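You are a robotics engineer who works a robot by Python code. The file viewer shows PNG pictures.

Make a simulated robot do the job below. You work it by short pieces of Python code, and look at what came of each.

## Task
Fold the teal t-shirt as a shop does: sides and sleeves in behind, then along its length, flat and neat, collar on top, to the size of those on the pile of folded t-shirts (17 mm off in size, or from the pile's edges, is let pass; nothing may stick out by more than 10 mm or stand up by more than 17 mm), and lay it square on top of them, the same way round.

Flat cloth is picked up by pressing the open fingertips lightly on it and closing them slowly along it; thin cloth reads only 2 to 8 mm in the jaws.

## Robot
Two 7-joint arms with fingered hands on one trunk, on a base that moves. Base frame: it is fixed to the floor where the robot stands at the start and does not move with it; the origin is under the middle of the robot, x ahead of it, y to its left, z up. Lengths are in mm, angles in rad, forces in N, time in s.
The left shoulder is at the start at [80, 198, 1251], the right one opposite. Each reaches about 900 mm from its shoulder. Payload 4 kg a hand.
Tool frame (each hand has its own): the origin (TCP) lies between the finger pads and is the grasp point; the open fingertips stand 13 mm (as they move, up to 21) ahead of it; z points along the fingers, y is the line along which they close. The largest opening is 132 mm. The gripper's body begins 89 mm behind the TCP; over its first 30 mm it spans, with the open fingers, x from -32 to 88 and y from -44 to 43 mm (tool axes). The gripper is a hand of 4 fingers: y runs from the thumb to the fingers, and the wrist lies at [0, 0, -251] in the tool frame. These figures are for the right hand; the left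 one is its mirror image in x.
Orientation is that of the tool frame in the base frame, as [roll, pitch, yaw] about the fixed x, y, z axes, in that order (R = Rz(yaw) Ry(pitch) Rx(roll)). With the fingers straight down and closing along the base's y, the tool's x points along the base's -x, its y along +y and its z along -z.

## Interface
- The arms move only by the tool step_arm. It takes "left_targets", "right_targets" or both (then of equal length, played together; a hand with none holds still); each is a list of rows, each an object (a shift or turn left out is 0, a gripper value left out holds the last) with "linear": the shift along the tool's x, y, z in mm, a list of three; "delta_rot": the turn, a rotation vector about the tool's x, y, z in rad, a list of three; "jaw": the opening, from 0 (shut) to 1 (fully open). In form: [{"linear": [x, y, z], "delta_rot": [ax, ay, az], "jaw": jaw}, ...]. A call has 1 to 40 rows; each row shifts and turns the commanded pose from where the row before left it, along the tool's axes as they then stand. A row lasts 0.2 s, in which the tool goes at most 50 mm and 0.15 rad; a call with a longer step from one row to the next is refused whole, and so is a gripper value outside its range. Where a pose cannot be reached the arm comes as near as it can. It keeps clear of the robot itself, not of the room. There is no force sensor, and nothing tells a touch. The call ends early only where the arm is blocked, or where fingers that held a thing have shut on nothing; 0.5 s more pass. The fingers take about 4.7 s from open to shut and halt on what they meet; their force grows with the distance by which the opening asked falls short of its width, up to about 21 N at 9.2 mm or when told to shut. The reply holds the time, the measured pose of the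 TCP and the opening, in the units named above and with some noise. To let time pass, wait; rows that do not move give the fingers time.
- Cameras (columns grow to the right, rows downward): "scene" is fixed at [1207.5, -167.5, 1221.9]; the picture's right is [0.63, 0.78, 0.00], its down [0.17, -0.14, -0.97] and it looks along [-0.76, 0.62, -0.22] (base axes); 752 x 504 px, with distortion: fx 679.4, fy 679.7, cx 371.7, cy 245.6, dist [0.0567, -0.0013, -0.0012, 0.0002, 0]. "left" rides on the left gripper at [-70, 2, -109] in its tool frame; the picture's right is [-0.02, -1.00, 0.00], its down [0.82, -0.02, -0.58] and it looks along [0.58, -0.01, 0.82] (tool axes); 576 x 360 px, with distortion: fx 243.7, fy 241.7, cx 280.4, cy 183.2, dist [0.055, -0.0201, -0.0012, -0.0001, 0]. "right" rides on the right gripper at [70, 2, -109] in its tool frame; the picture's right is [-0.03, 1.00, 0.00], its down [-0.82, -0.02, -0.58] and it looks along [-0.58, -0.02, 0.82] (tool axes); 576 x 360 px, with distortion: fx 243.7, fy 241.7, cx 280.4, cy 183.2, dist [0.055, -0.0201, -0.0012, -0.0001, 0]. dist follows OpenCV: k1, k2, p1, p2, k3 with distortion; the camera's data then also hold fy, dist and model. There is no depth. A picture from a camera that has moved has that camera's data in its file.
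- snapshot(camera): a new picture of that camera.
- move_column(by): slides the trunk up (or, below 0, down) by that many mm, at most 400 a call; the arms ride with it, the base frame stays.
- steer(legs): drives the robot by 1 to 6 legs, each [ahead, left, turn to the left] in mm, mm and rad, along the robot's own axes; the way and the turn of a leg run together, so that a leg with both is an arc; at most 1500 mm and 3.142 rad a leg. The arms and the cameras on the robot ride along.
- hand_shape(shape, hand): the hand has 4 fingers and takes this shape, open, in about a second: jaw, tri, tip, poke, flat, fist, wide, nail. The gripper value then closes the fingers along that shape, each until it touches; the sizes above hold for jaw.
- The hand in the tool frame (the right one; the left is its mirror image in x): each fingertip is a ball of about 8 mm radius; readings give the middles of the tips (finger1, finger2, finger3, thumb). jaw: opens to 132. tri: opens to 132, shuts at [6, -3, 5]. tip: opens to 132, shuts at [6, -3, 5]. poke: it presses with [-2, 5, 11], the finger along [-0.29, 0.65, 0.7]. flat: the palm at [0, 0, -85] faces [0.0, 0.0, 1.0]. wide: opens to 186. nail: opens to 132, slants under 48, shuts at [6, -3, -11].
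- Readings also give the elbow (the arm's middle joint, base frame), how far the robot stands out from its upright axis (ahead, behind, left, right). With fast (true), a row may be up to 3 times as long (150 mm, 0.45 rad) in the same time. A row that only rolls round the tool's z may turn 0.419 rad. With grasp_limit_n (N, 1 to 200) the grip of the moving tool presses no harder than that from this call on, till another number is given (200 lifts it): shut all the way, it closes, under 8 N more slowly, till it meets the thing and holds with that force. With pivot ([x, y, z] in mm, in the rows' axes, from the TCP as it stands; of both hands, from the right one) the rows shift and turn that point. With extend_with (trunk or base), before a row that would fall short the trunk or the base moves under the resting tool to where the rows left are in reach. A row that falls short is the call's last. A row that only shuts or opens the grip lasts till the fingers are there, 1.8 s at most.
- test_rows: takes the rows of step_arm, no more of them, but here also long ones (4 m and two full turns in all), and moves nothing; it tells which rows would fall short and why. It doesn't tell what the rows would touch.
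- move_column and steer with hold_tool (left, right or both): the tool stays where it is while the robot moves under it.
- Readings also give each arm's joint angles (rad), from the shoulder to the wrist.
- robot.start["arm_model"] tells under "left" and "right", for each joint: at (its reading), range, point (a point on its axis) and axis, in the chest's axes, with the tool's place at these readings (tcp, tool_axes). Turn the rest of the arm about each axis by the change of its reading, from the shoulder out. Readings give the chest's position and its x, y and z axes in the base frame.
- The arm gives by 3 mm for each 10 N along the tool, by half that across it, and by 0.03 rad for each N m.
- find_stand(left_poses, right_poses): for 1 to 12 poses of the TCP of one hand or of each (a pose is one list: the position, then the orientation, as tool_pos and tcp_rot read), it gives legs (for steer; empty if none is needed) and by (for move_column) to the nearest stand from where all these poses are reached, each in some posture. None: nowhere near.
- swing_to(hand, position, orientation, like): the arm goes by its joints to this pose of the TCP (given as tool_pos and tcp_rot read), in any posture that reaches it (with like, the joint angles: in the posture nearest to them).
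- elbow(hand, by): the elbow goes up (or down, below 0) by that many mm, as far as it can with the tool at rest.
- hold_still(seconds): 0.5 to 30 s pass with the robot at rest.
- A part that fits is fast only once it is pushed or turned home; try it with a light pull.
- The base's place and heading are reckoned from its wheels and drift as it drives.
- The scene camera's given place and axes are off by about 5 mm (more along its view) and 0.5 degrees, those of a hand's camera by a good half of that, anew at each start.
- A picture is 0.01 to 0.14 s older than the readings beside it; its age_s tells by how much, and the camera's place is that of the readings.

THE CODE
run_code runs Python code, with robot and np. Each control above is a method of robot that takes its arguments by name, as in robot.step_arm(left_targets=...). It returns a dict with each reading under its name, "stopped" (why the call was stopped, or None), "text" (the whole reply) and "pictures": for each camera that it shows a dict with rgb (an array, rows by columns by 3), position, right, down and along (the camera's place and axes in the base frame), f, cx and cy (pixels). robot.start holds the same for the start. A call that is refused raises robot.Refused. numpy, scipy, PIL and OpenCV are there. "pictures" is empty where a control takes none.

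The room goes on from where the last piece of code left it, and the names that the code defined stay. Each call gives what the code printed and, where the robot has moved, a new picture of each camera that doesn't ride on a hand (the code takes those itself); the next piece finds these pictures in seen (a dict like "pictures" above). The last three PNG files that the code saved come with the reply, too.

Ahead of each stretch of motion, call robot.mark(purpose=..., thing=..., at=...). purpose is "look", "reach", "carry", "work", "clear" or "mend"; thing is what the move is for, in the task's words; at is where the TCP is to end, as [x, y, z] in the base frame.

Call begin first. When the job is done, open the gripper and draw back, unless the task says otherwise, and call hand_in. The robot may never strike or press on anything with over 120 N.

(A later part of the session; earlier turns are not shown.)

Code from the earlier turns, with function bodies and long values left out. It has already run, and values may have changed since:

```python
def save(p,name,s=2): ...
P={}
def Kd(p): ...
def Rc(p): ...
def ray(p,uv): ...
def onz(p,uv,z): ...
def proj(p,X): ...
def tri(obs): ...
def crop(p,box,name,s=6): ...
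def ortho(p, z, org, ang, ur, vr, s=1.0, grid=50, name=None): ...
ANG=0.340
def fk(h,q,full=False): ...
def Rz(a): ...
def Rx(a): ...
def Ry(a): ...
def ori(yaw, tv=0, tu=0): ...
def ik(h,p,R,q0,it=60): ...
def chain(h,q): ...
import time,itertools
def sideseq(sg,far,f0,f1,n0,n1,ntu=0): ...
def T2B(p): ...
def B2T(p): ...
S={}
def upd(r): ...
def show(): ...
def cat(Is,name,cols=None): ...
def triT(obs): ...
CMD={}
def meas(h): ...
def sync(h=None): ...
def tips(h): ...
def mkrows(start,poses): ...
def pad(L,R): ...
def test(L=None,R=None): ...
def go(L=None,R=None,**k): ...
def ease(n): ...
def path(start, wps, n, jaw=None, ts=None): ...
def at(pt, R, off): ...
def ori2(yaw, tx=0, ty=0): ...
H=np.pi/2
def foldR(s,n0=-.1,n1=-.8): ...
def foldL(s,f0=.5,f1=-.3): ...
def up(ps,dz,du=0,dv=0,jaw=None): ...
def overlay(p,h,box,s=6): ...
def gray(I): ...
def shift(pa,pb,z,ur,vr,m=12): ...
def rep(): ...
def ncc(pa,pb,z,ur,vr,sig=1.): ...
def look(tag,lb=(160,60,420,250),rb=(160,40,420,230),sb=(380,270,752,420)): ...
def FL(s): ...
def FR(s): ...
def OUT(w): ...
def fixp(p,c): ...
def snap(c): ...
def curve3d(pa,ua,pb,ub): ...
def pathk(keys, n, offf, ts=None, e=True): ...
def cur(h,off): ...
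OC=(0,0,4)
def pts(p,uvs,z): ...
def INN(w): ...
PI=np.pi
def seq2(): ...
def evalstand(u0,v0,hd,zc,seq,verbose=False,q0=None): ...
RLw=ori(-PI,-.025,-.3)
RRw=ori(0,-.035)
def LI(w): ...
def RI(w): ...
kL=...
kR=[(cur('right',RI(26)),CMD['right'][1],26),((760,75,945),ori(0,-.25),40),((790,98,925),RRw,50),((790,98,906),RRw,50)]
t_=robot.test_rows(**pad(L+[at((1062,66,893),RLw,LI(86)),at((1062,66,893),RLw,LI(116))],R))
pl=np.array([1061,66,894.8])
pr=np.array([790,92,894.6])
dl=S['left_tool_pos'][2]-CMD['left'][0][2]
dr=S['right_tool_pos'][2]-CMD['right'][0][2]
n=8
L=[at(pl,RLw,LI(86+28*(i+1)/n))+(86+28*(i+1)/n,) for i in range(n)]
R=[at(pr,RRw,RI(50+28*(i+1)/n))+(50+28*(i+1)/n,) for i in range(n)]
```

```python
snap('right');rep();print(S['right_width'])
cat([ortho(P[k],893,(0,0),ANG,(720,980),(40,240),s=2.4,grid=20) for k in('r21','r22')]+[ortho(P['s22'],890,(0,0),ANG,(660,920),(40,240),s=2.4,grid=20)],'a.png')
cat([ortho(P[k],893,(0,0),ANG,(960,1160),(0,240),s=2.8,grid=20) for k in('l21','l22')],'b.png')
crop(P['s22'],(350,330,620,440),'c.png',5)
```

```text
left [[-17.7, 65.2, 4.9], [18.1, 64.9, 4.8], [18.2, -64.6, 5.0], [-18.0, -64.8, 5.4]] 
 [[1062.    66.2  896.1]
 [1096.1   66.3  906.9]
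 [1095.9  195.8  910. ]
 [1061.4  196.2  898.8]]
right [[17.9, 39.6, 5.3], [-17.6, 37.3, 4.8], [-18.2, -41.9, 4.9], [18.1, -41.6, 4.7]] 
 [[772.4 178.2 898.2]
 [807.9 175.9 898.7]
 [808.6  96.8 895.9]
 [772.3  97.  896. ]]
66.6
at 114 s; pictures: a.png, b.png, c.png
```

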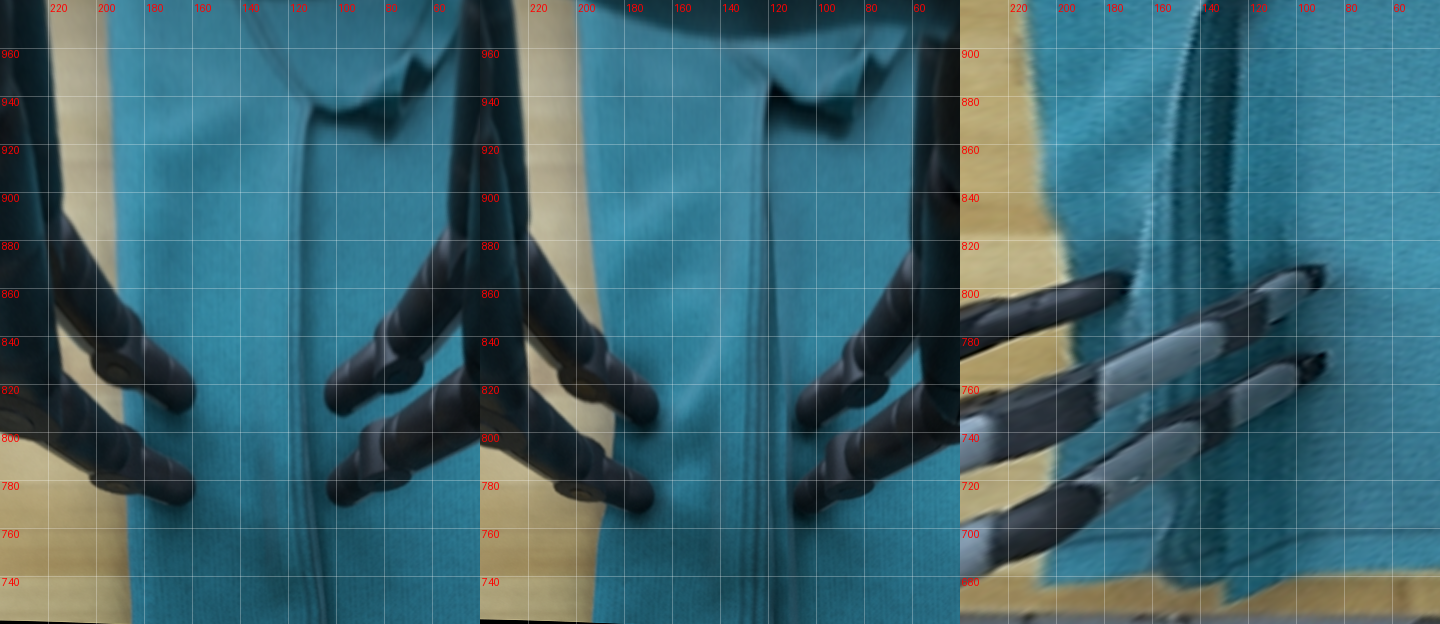

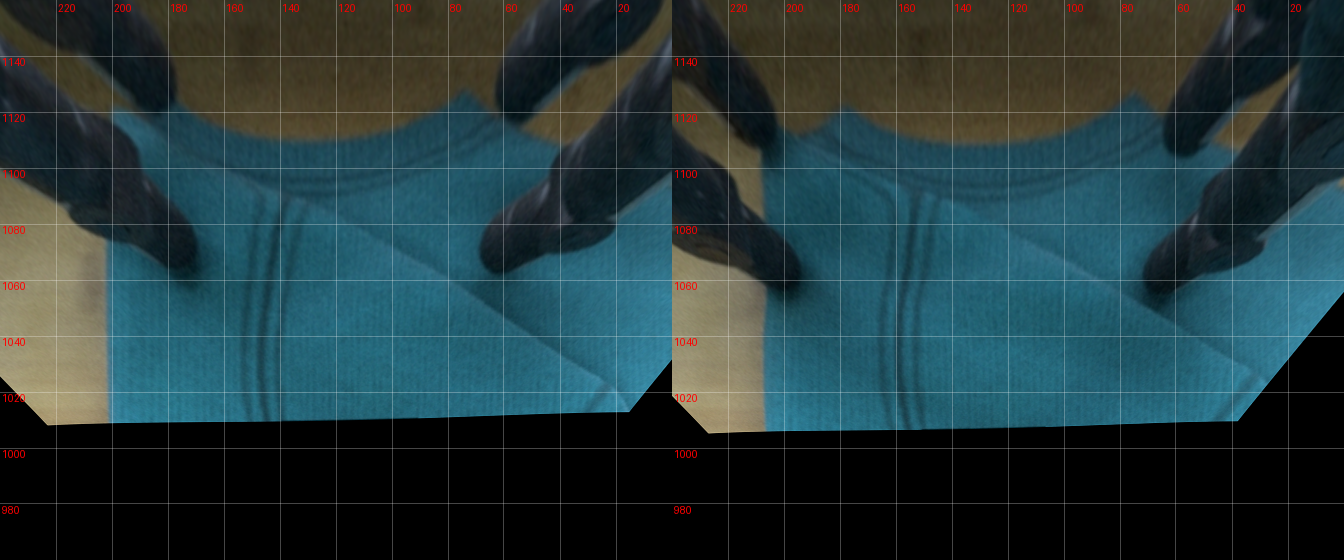

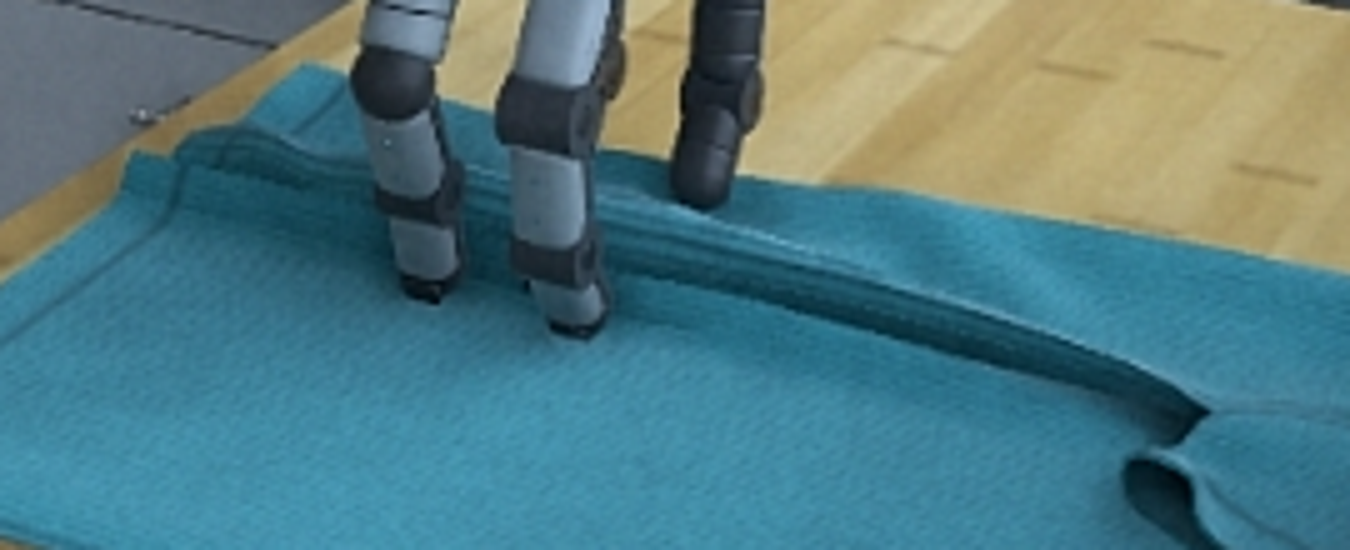

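```python
def seq2():
    s=[]
    def Rr(p,yaw,t):return at(p,ori2(yaw,ty=-t),(18,0,5))[:2]
    s.append({'right':Rr((1000,-98,893),H-.56,.5),'left':at((780,60,990),ori(-PI,0),OC)})
    hold=Rr((1000,-30,1000),H-.1,.75)
    for p,t,w in[((868,-65,898),.2,92),((868,-12,897),.33,72),((745,-8,901),.48,48),((730,-5,922),.38,0)]:
        s.append({'right':hold,'left':at(p,ori(-PI,-t),(0,w/2+8,5))})
    for(pr,y,t),(pl,tl) in zip([((1000,15,1005),H,.45),((1000,60,992),H+.2,.1),((1000,105,962),H+.4,-.2),((1000,145,922),H+.56,-.45)],[((728,10,933),-.05),((728,30,932),.25),((728,45,922),.55),((728,55,909),.75)]):
        s.append({'right':Rr(pr,y,t),'left':at(pl,ori(-PI,tl),OC)})
    s.append({'right':at((990,195,904),ori2(H+.15,ty=.15),(-18,0,5)),'left':at((726,170,950),ori(-PI,.55),OC)})
    return s
q00={'left':[0,0,1.1,.9,1.2,-2.4,0.3],'right':[0,0,1.1,.9,2.0,2.4,-.3]}
for u0,v0,hd in itertools.product([400,425],[-70,-40],[.15,.25,.35]):print(u0,v0,hd,evalstand(u0,v0,hd,1330,seq2(),q0=q00))
evalstand(410,-50,.28,1330,seq2(),True,q0=q00)
```

```text
400 -70 0.15 (np.float64(0.129), 45)
400 -70 0.25 (np.float64(0.099), 43)
400 -70 0.35 (np.float64(0.057), 35)
400 -40 0.15 (np.float64(0.1), 30)
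400 -40 0.25 (np.float64(0.059), 26)
400 -40 0.35 (np.float64(0.034), 21)
425 -70 0.15 (np.float64(0.113), 44)
425 -70 0.25 (np.float64(0.061), 42)
425 -70 0.35 (np.float64(0.038), 35)
425 -40 0.15 (np.float64(0.062), 32)
425 -40 0.25 (np.float64(0.038), 27)
425 -40 0.35 (np.float64(0.014), 19)
right [0.2  0.05 0.41 1.56 2.83 2.09 0.04] 0.0
left [-0.56 -0.56  1.63  0.97  1.23 -2.79 -0.07] 0.0
  clear 177
right [ 0.21  0.58 -0.21  1.88  2.84  2.6  -0.47] 0.051
left [-0.75  0.15  0.89  0.81  0.81 -2.51 -0.17] 0.0
  clear 48
right [ 0.21  0.58 -0.21  1.88  2.84  2.6  -0.47] 0.051
left [-0.73  0.13  0.9   0.81  0.73 -2.59 -0.17] 0.0
  clear 53
right [ 0.21  0.58 -0.21  1.88  2.84  2.6  -0.47] 0.051
left [-0.96 -0.39  1.46  0.68  0.78 -2.75  0.17] 0.0
  clear 30
right [ 0.21  0.58 -0.21  1.88  2.84  2.6  -0.47] 0.051
left [-0.98 -0.48  1.55  0.73  0.85 -2.72  0.19] 0.0
  clear 34
right [-0.01  0.48  0.27  1.48  2.39  2.8  -0.67] 0.0
left [-0.78 -0.7   1.54  1.08  0.97 -2.54 -0.08] 0.0
  clear 58
right [-0.25  0.53  0.56  0.96  2.08  2.71 -0.78] 0.0
left [-0.5  -0.82  1.46  1.29  1.16 -2.39 -0.36] 0.0
  clear 71
right [-0.45  0.75  0.33  0.77  1.99  2.46 -0.69] 0.0
left [-0.22 -0.82  1.37  1.29  1.43 -2.32 -0.62] 0.0
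  clear 88
right [-0.6   1.11 -0.08  0.47  2.04  2.02 -0.36] 0.001
left [-0.05 -0.78  1.31  1.19  1.62 -2.33 -0.77] 0.001
  clear 78
right [-0.49  1.3  -0.21  0.33  2.45  1.83  0.06] 0.003
left [ 0.17 -0.8   1.59  1.04  1.76 -2.76 -0.62] 0.002
  clear 154
at 114 s; pictures: none, as the robot has not moved
```

```python
def base():
    x,y,h=S['robot x, y, heading'];b=B2T([x,y,0]);return np.array([b[0],b[1],h-ANG])
def remap(ps,bn,bo):
    # the pose at stand bo that becomes ps at stand bn
    Rr=Rz(bo[2]-bn[2]);return(Rr@(np.array(ps[0])-[bn[0],bn[1],0])+[bo[0],bo[1],0],Rr@ps[1])
def leg_to(bn):
    bo=base();th=bn[2]-bo[2];D=Rz(-bo[2])@np.array([bn[0]-bo[0],bn[1]-bo[1],0]);D=Rz(-th/2)@D/(np.sinc(th/2/np.pi));return[float(D[0]),float(D[1]),float(th)]
B2=np.array([422,-58,.3]);b0=base()
ORr=(18,0,5);RR1=ori2(H-.56,ty=-.5)
preR=remap(at((1000,-98,960),RR1,ORr),B2,b0);preL=remap(at((790,45,975),ori(-PI,-.15),OC),B2,b0)
robot.mark(purpose='reach',thing='teal t-shirt, right cuff',at=list(T2B([1000,-90,905])))
w=66.6;p0=cur('right',RI(w))
R=[at(p0+[0,-2*i,-.3],ori(0,-.035-.025*i),RI(w))+(67,) for i in(1,2,3)]
L=[up(CMD['left'],4*i) for i in(1,2,3)]
R+=path(R[-1][:2],[up(R[-1],45,5,-30)[:2],(preR[0]+[0,10,10],preR[1]),preR],21,jaw=50,ts=[0,.25,.8,1])
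L+=path(L[-1][:2],[up(L[-1],55,-40,20)[:2],preL],21,jaw=92,ts=[0,.4,1])
t_=robot.test_rows(**pad(L,R));print(t_['text'].split('\n')[0],leg_to(B2))
if 'every row' in t_['text']:
    r=go(L,R);show()
    look('23',lb=(0,0,576,360),rb=(0,0,576,360),sb=(280,240,752,504))
```

```text
every row is in reach [28.97725004200652, -365.2693793300847, 0.655]
left [757.9 159.3 979.9] err [0.3 0.8 0.9] rot err [2. 1. 1.] w 90.3
right [850.3 -78.4 972.3] err [ 0.4 -0.6 -0.7] rot err [ 4. -3. -4.] w 50.0
left [757.9 159.3 979.9] w 90.3 q [-0.702, -0.482, 1.552, 0.935, 1.127, -2.85, 0.045] elb [ 589.9  384.3 1134. ]
right [850.3 -78.4 972.3] w 50.0 q [0.218, -0.3, 1.136, 1.211, 2.813, 2.124, 0.042] elb [ 493.1   35.6 1085. ]
stopped None t 119.6 base [279.8, 418.7, -0.015] chest [281.5, 419.0, 1331.3]
at 120 s; pictures: scene, a.png, b.png, c.png
```

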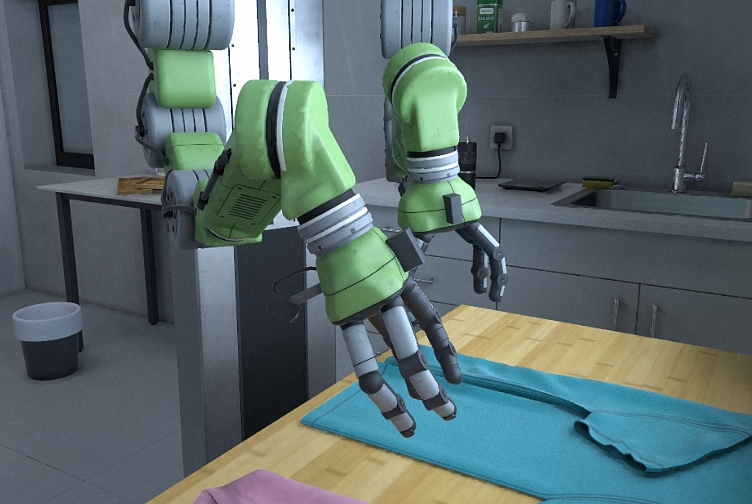

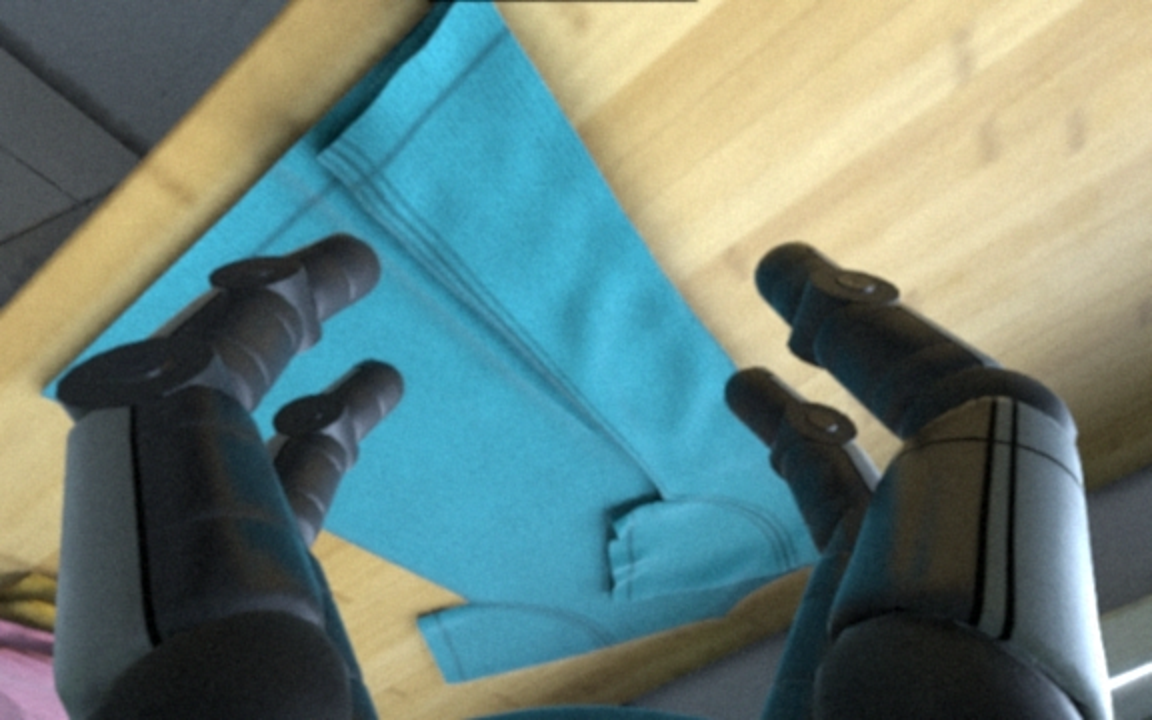

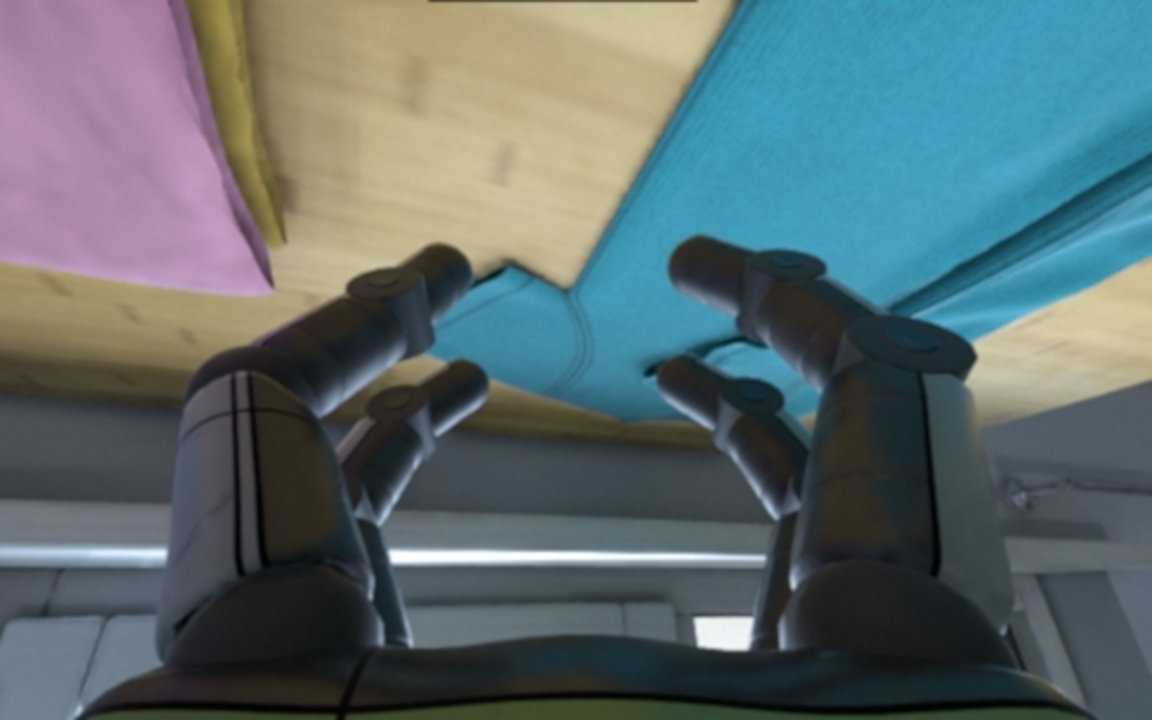

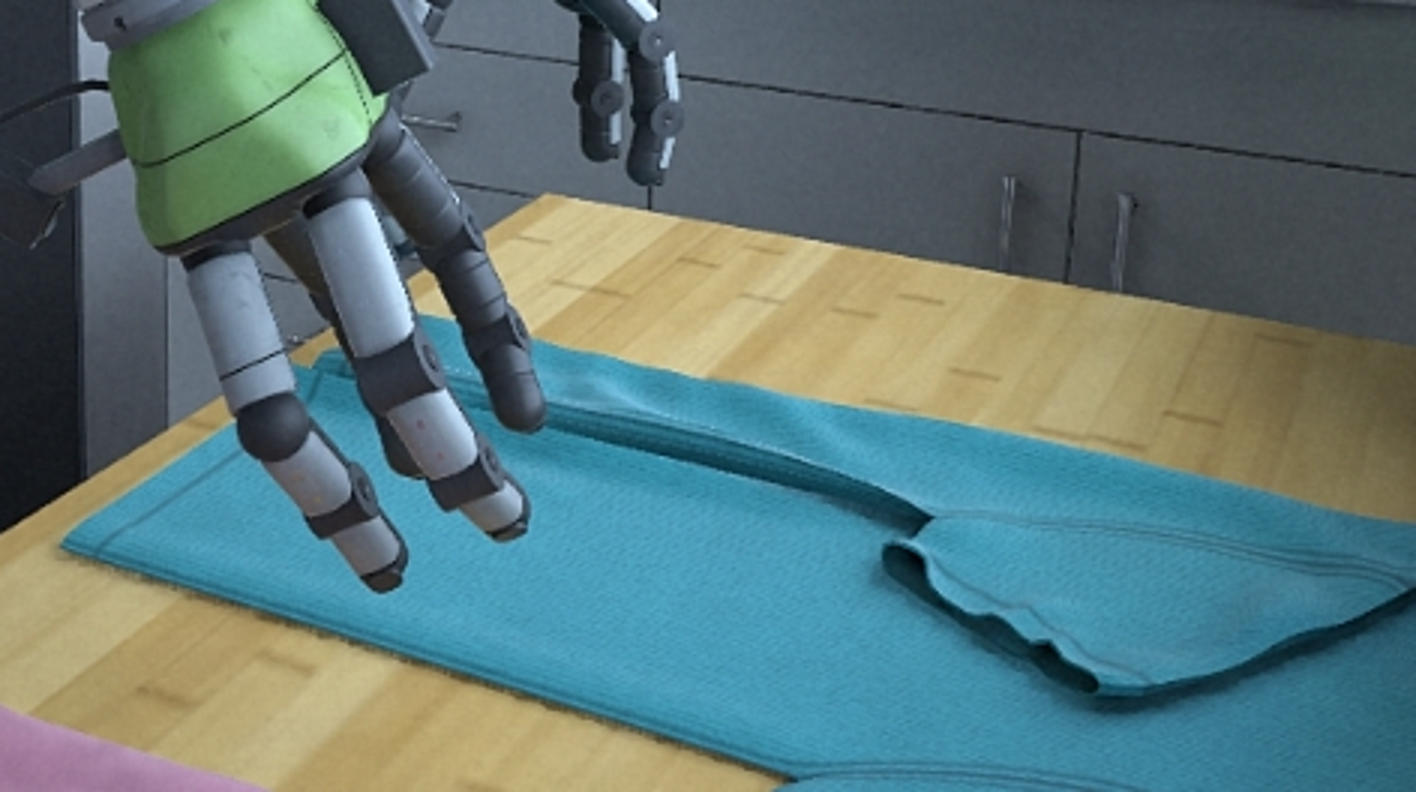

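```python
r=upd(robot.steer(legs=[leg_to(B2)]));print(r['stopped'],base());show();sync()
P['l24']=snap('left');P['r24']=snap('right');P['s24']=snap('scene');rep()
save(P['r24'],'a.png');save(P['l24'],'b.png')
cat([ortho(P[k],887,(0,0),ANG,(640,1180),(-200,240),s=1.3,grid=20) for k in('l23','l24','r24')],'c.png')
```

```text
None [421.4 -62.3   0.3]
left [791.8  42.6 980.2] w 90.3 q [-0.7, -0.483, 1.553, 0.934, 1.129, -2.85, 0.044] elb [ 522.1  117.6 1134. ]
right [1009.5  -90.   973.2] w 50.0 q [0.22, -0.298, 1.138, 1.208, 2.813, 2.131, 0.03] elb [ 658.9 -218.2 1086. ]
stopped None t 122.3 base [418.0, 81.8, 0.645] chest [420.9, 85.4, 1331.3]
left [[-17.8, 53.8, 4.9], [18.2, 54.6, 6.0], [18.0, -54.2, 5.0], [-17.6, -54.0, 6.0]] 
 [[774.   -9.9 967.4]
 [810.  -10.5 966.2]
 [809.8  96.9 983.3]
 [774.2  96.9 982.3]]
right [[17.9, 33.5, 5.6], [-17.6, 33.3, 6.0], [-17.5, -33.1, 5.7], [19.0, -33.4, 4.6]] 
 [[ 974.1  -83.4  959.8]
 [ 990.8  -56.9  976.6]
 [1047.1  -92.1  976.6]
 [1030.2 -119.8  959.9]]
at 122 s; pictures: scene, a.png, b.png, c.png
```

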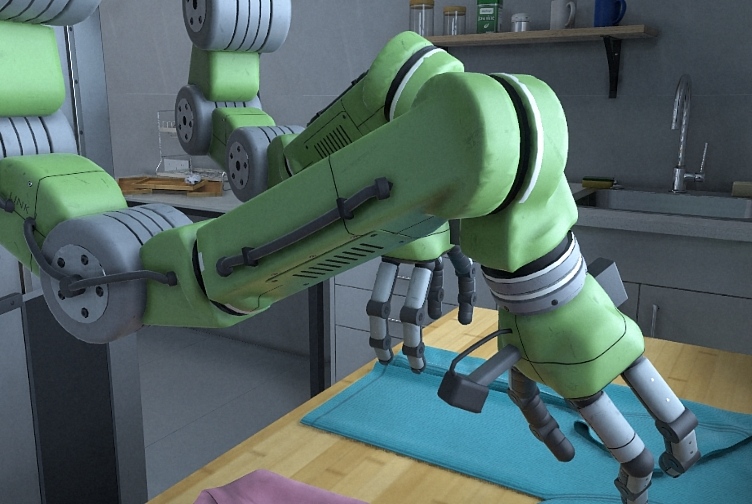

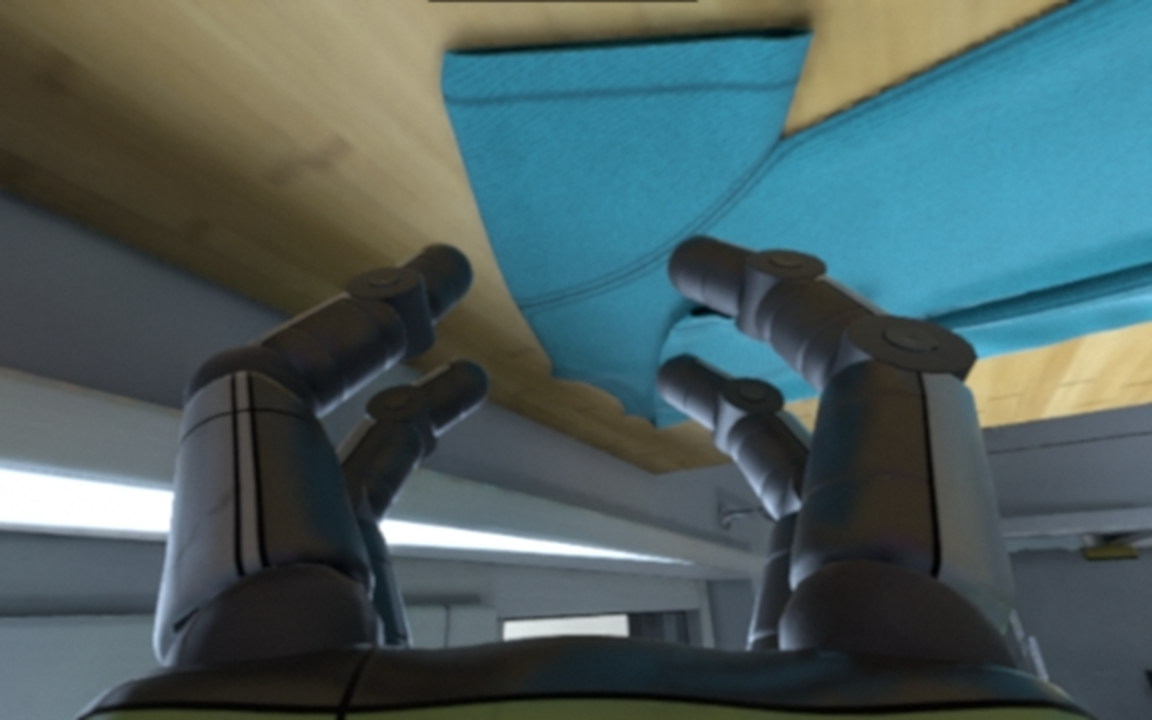

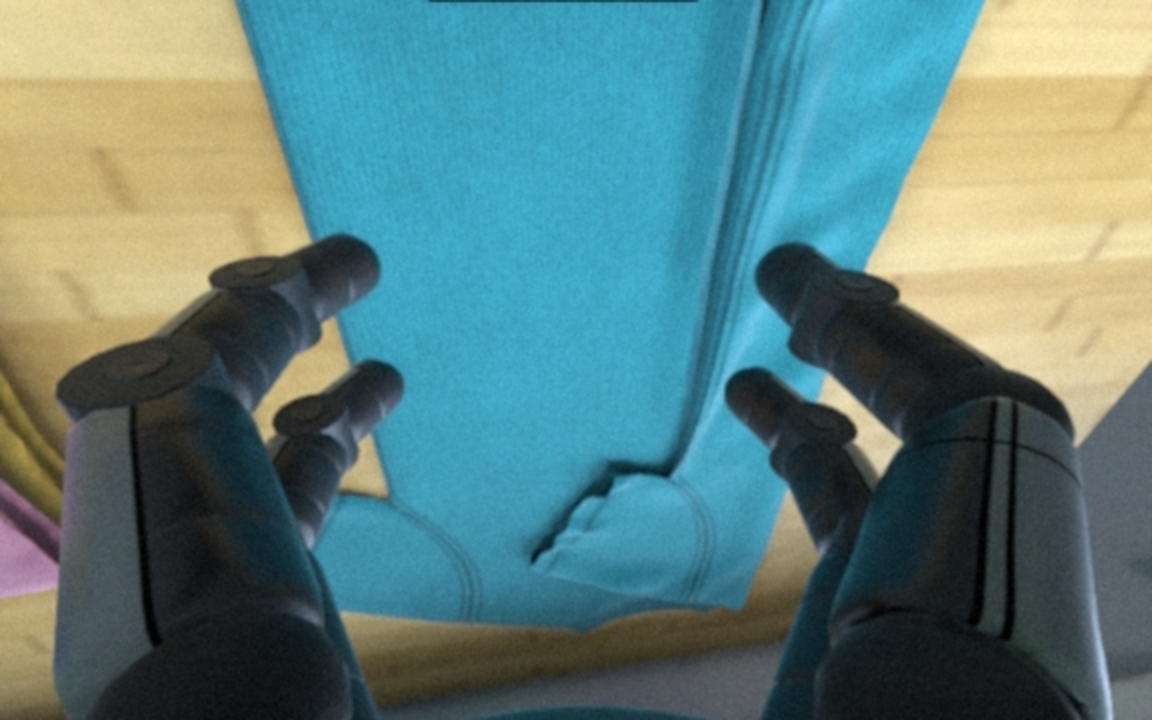

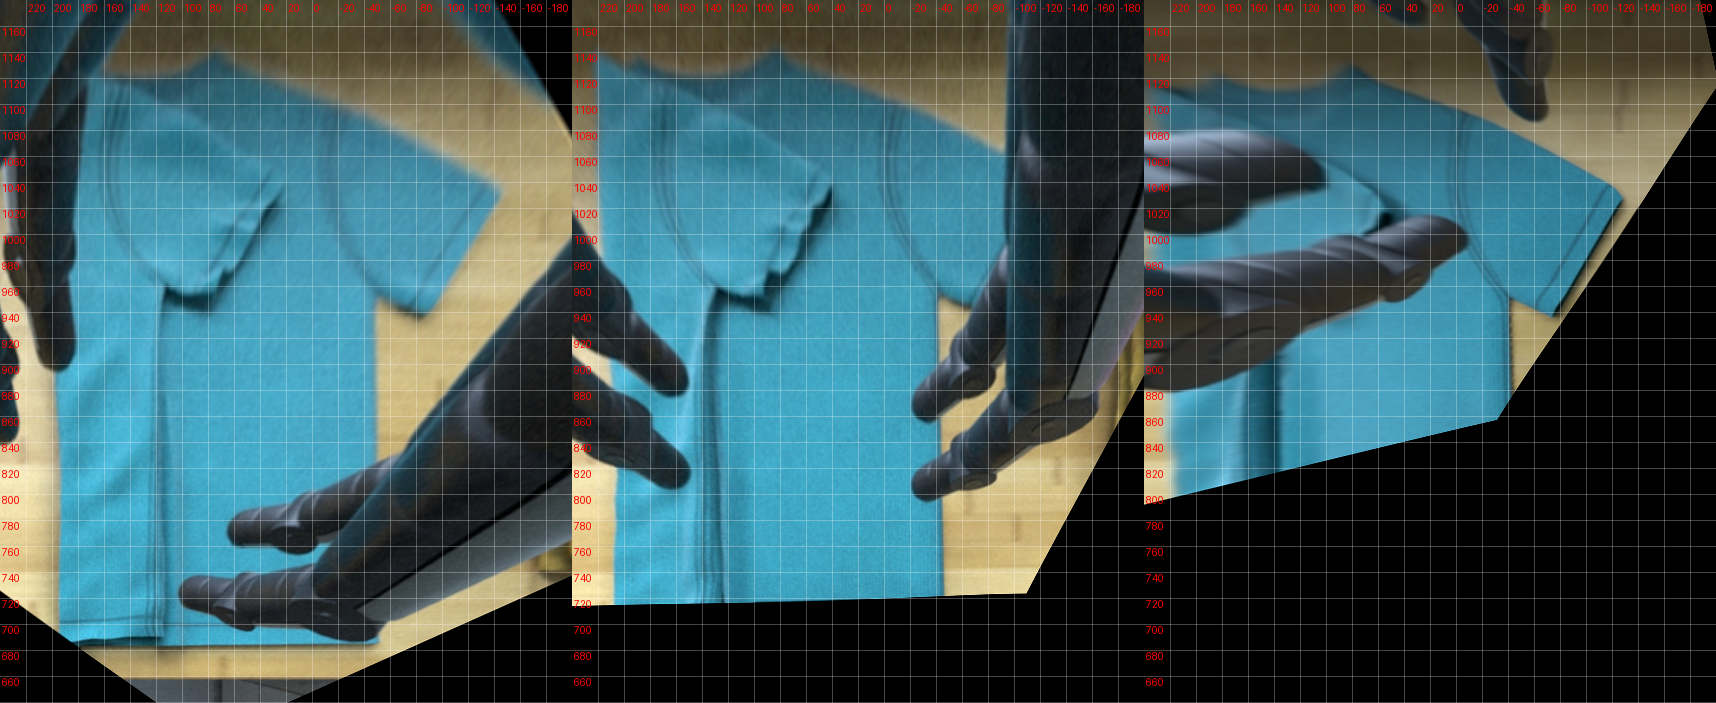

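```python
robot.mark(purpose='reach',thing='teal t-shirt, right cuff',at=list(T2B([1001,-79,906])))
gR=np.array([995,-89,893.3])
r=go(None,path(CMD['right'],[at(gR+[1,-1,14],RR1,ORr),at(gR,RR1,ORr)],8,ts=[0,.65,1]));rep()
dr=S['right_tool_pos'][2]-CMD['right'][0][2];print(dr)
gR[2]+=dr-2.7
robot.mark(purpose='work',thing='teal t-shirt, pinch right cuff',at=list(T2B([1001,-79,906])))
ws=[45,40,35,30,25,20,15,10,5,0,0]
R=[at(gR+[0,0,-1.5*min(1,(i+1)/6)],RR1,ORr)+(w,) for i,w in enumerate(ws)]
r=go(None,R);rep()
look('25',lb=(0,0,576,360),rb=(100,0,480,280),sb=(280,240,752,504))
```

```text
right [1002.9  -79.1  908.4] err [ 0.8 -1.4  2.1] rot err [ 1. -1. -3.] w 50.0
left [[-17.8, 53.8, 4.9], [18.2, 54.6, 6.0], [18.0, -54.2, 5.0], [-17.6, -54.0, 6.0]] 
 [[774.9 -11.6 966.8]
 [810.9 -12.2 965.5]
 [810.7  95.2 982.6]
 [775.1  95.2 981.7]]
right [[17.9, 33.5, 5.6], [-17.6, 33.3, 6.0], [-17.5, -33.1, 5.7], [19.0, -33.4, 4.6]] 
 [[ 967.7  -72.2  894.9]
 [ 984.6  -45.8  911.6]
 [1040.6  -81.5  911.8]
 [1023.5 -109.2  895.3]]
2.082427495672505
right [1003.6  -79.9  906.4] err [ 1.5 -2.2  2.2] rot err [-3. -4. -3.] w 11.8
left [[-17.8, 53.8, 4.9], [18.2, 54.6, 6.0], [18.0, -54.2, 5.0], [-17.6, -54.0, 6.0]] 
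 [[774.9 -11.7 967.4]
 [810.9 -12.3 966.1]
 [810.7  95.1 983.3]
 [775.1  95.1 982.4]]
right [[17.5, 5.7, 1.2], [-17.6, 4.7, 0.9], [-18.1, -5.0, 1.8], [18.4, -10.7, 2.0]] 
 [[ 990.9  -89.4  896.9]
 [1008.1  -63.9  914. ]
 [1016.8  -68.3  913.5]
 [1004.6  -98.5  895.9]]
at 128 s; pictures: scene, a.png, b.png, c.png
```

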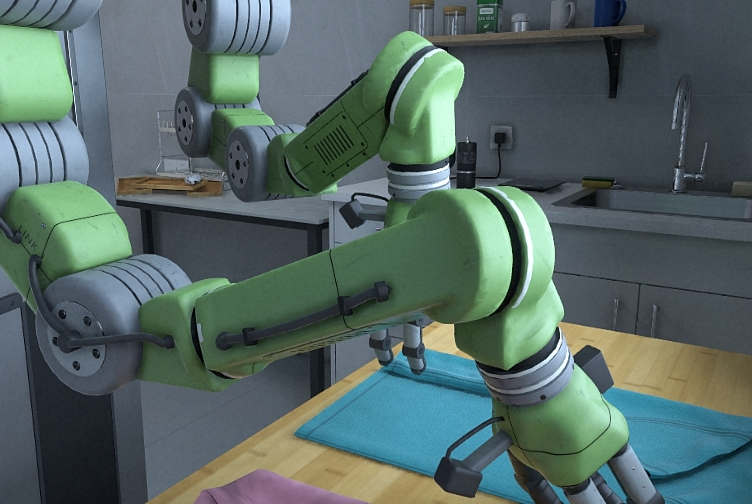

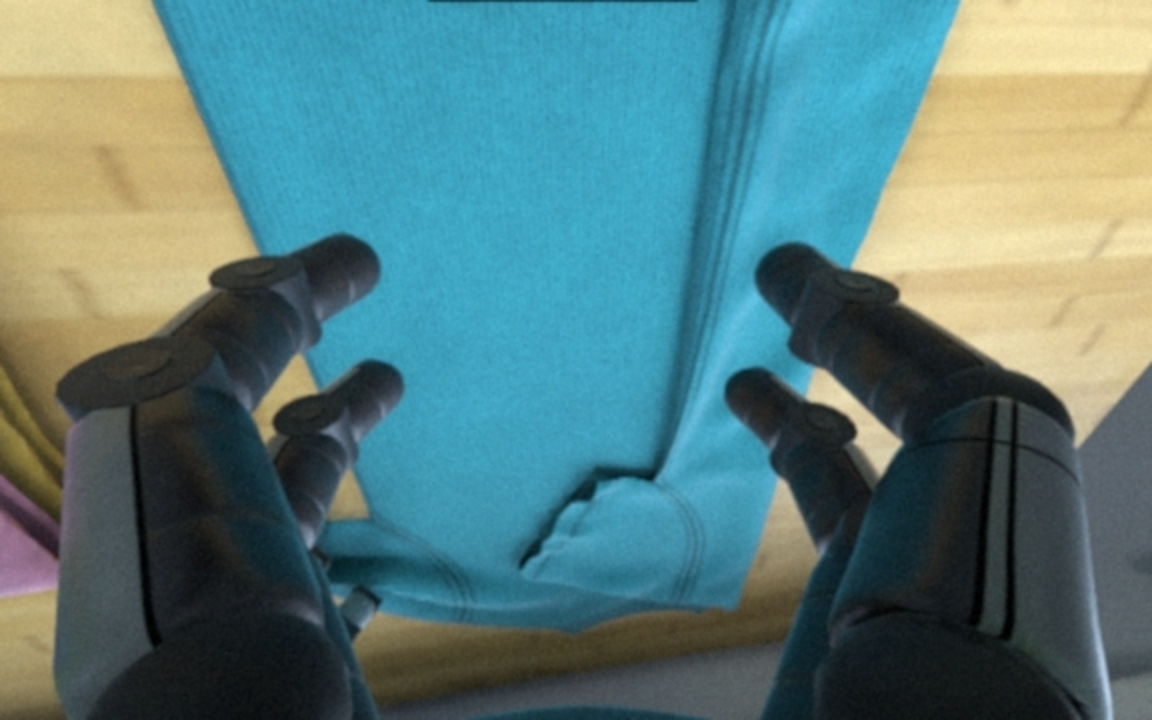

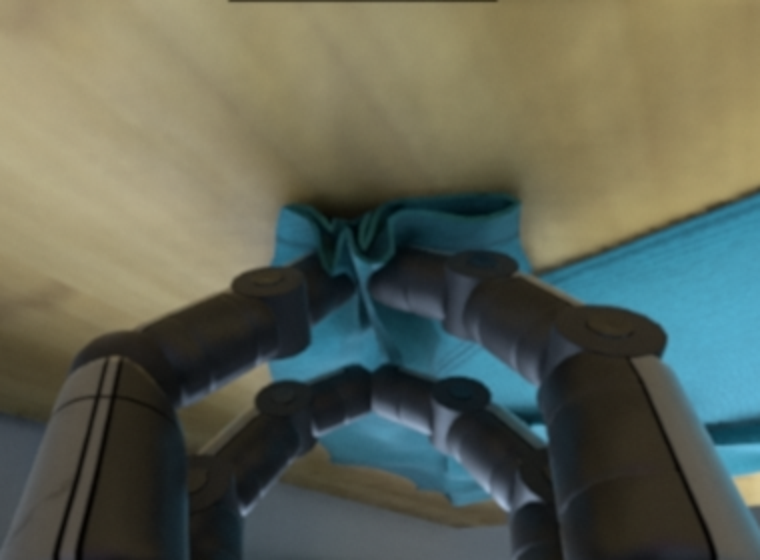

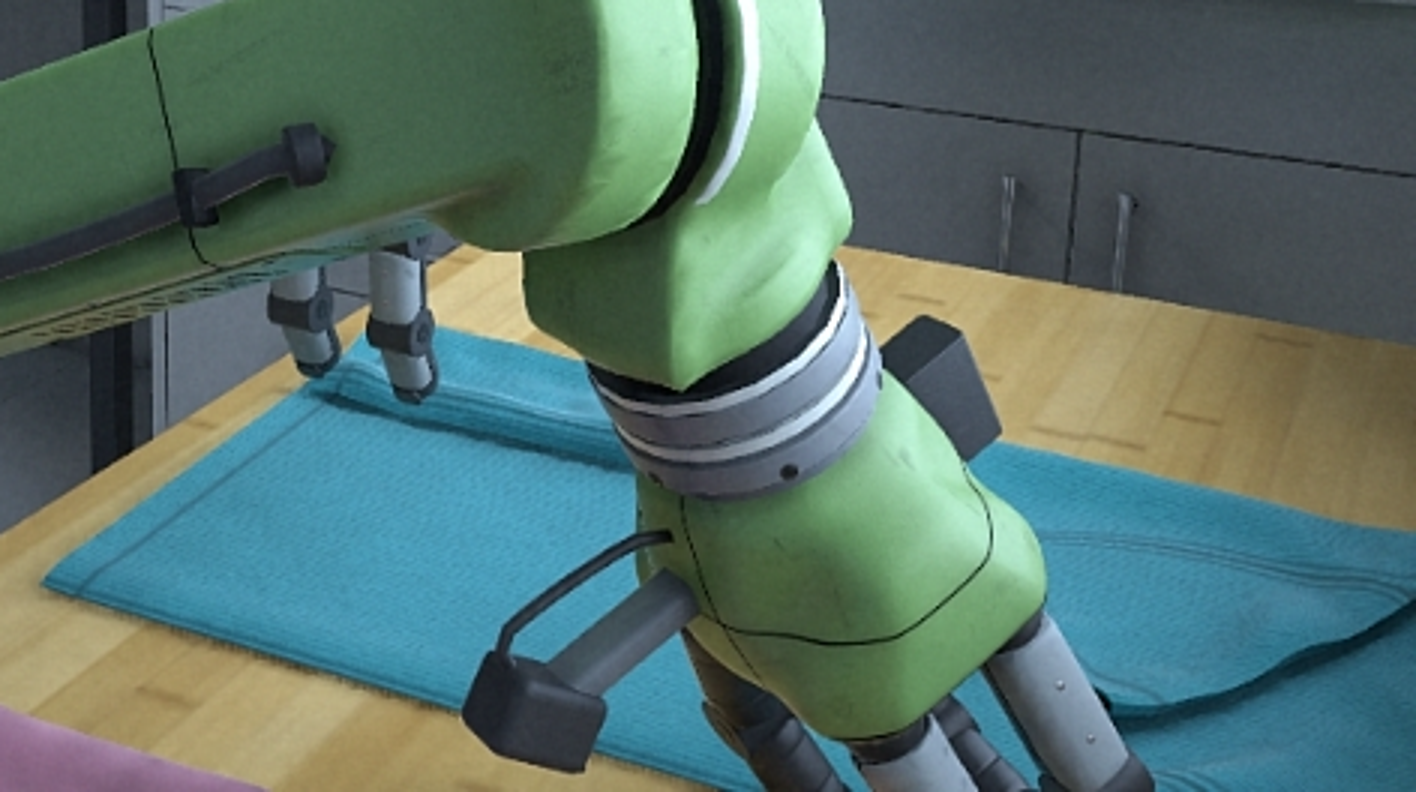

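```python
def LO(w):return(0,w/2+8,5)   # left hand at yaw -pi: tips on the -v side
ORr=(18,0,2)
for vh,th in[(-20,.55),(-20,.65),(-35,.55),(-35,.65)]:
    hold=at((992,vh,993),ori2(H-.15,ty=-th),ORr)
    R=path(CMD['right'],[hold],8)
    L=[CMD['left']]*8+[at(p,ori(-PI,-t),LO(w)) for p,t,w in[((850,-72,930),.15,92),((868,-66,898),.2,92),((868,-22,897),.33,72),((805,-18,899),.42,58),((745,-20,901),.48,48),((730,-18,922),.38,0)]]
    t_=robot.test_rows(**pad(L,R));print(vh,th,t_['text'].split('\n')[0][:200])
ortho(P['l25'],887,(0,0),ANG,(640,1180),(-200,240),s=1.8,grid=20,name='a.png')
```

```text
-20 0.55 left hand would fall short: row 13 (row 13: the arm would meet the other arm; short by 40.0 mm and 0.052 rad; another posture of the arm reaches the last pose; with extend_with the robot looks for a p
-20 0.65 every row is in reach
-35 0.55 every row is in reach
-35 0.65 every row is in reach
at 128 s; pictures: scene, a.png
```

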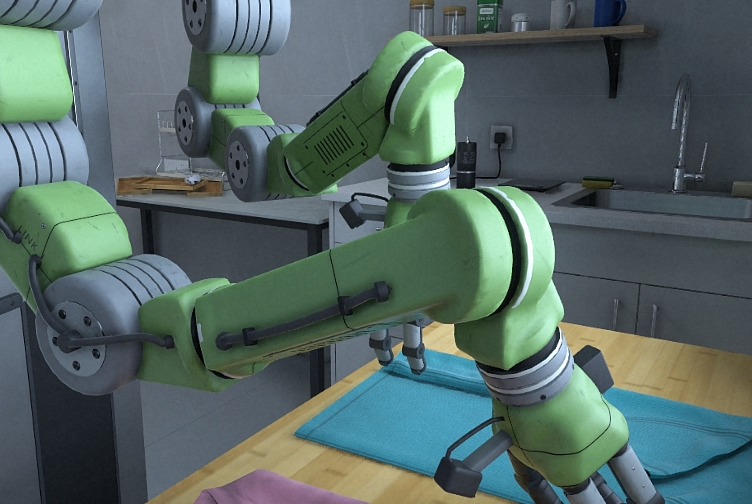

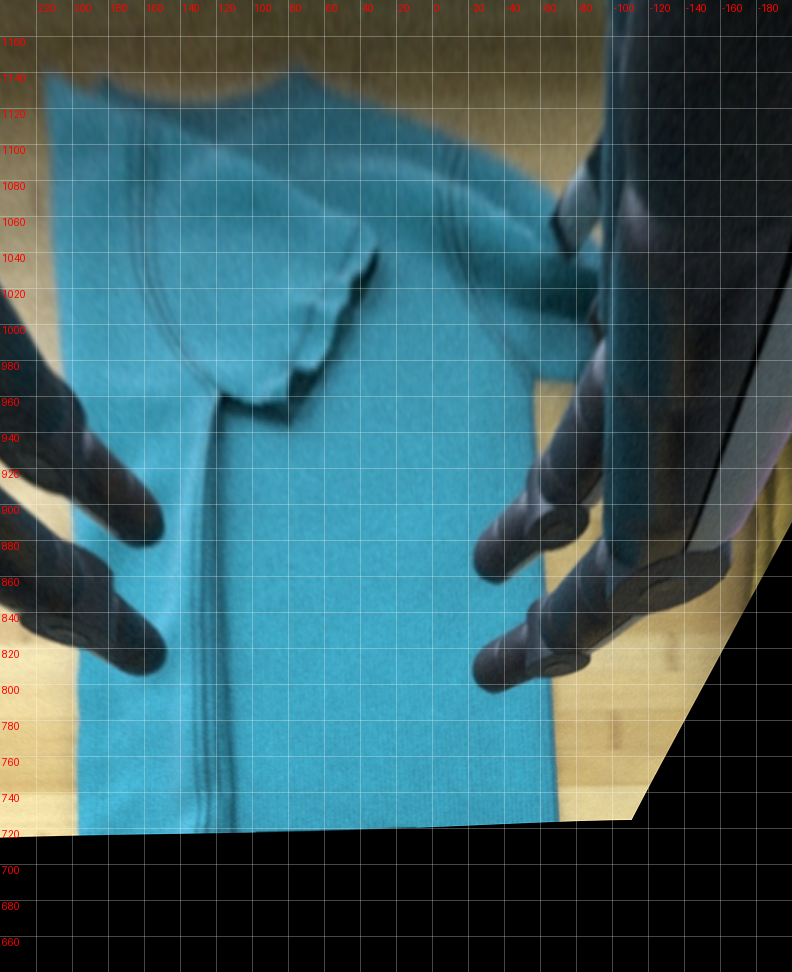

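```python
print(pts(P['s24'],[(301,421.5)],886),pts(P['s25'],[(295,434)],886))
robot.mark(purpose='work',thing='teal t-shirt, fold right side in',at=list(T2B([990,130,925])))
hold=at((990,-32,992),ori2(H-.15,ty=-.62),ORr)
R=path(CMD['right'],[at((995,-76,945),ori2(H-.4,ty=-.55),ORr),hold],12)
L=path(CMD['left'],[CMD['left'],at((800,-62,955),ori(-PI,-.15),LO(92))],12,ts=[0,.3,1])
t_=robot.test_rows(**pad(L,R));print(t_['text'].split('\n')[0])
if 'every row' in t_['text']:
    r=go(L,R);rep()
    look('26',lb=(0,0,576,360),rb=(0,0,576,360),sb=(280,240,752,504))
```

```text
[[681.8 -44.8]] [[692.6 -68.8]]
every row is in reach
left [800.8 -11.3 967.7] err [ 0.8 -1.9 -0.3] rot err [-0.  2.  2.] w 90.3
right [ 993.3  -19.9 1003.5] err [ 1.3 -1.2 -0.6] rot err [1. 0. 2.] w 6.7
left [[-17.8, 53.8, 4.9], [18.2, 54.6, 6.0], [18.0, -54.2, 5.0], [-17.6, -54.0, 6.0]] 
 [[783.1 -63.8 954.9]
 [819.1 -64.4 953.6]
 [818.7  43.1 970.8]
 [783.1  43.  969.9]]
right [[18.3, 7.3, 4.0], [-18.3, 5.5, 2.5], [-18.8, -5.8, 3.0], [19.1, -10.8, 4.0]] 
 [[ 984.2  -31.2  989.6]
 [ 990.3   -2.9 1012.1]
 [1001.6   -3.9 1012. ]
 [1002.1  -34.6  989.1]]
at 131 s; pictures: scene, a.png, b.png, c.png
```

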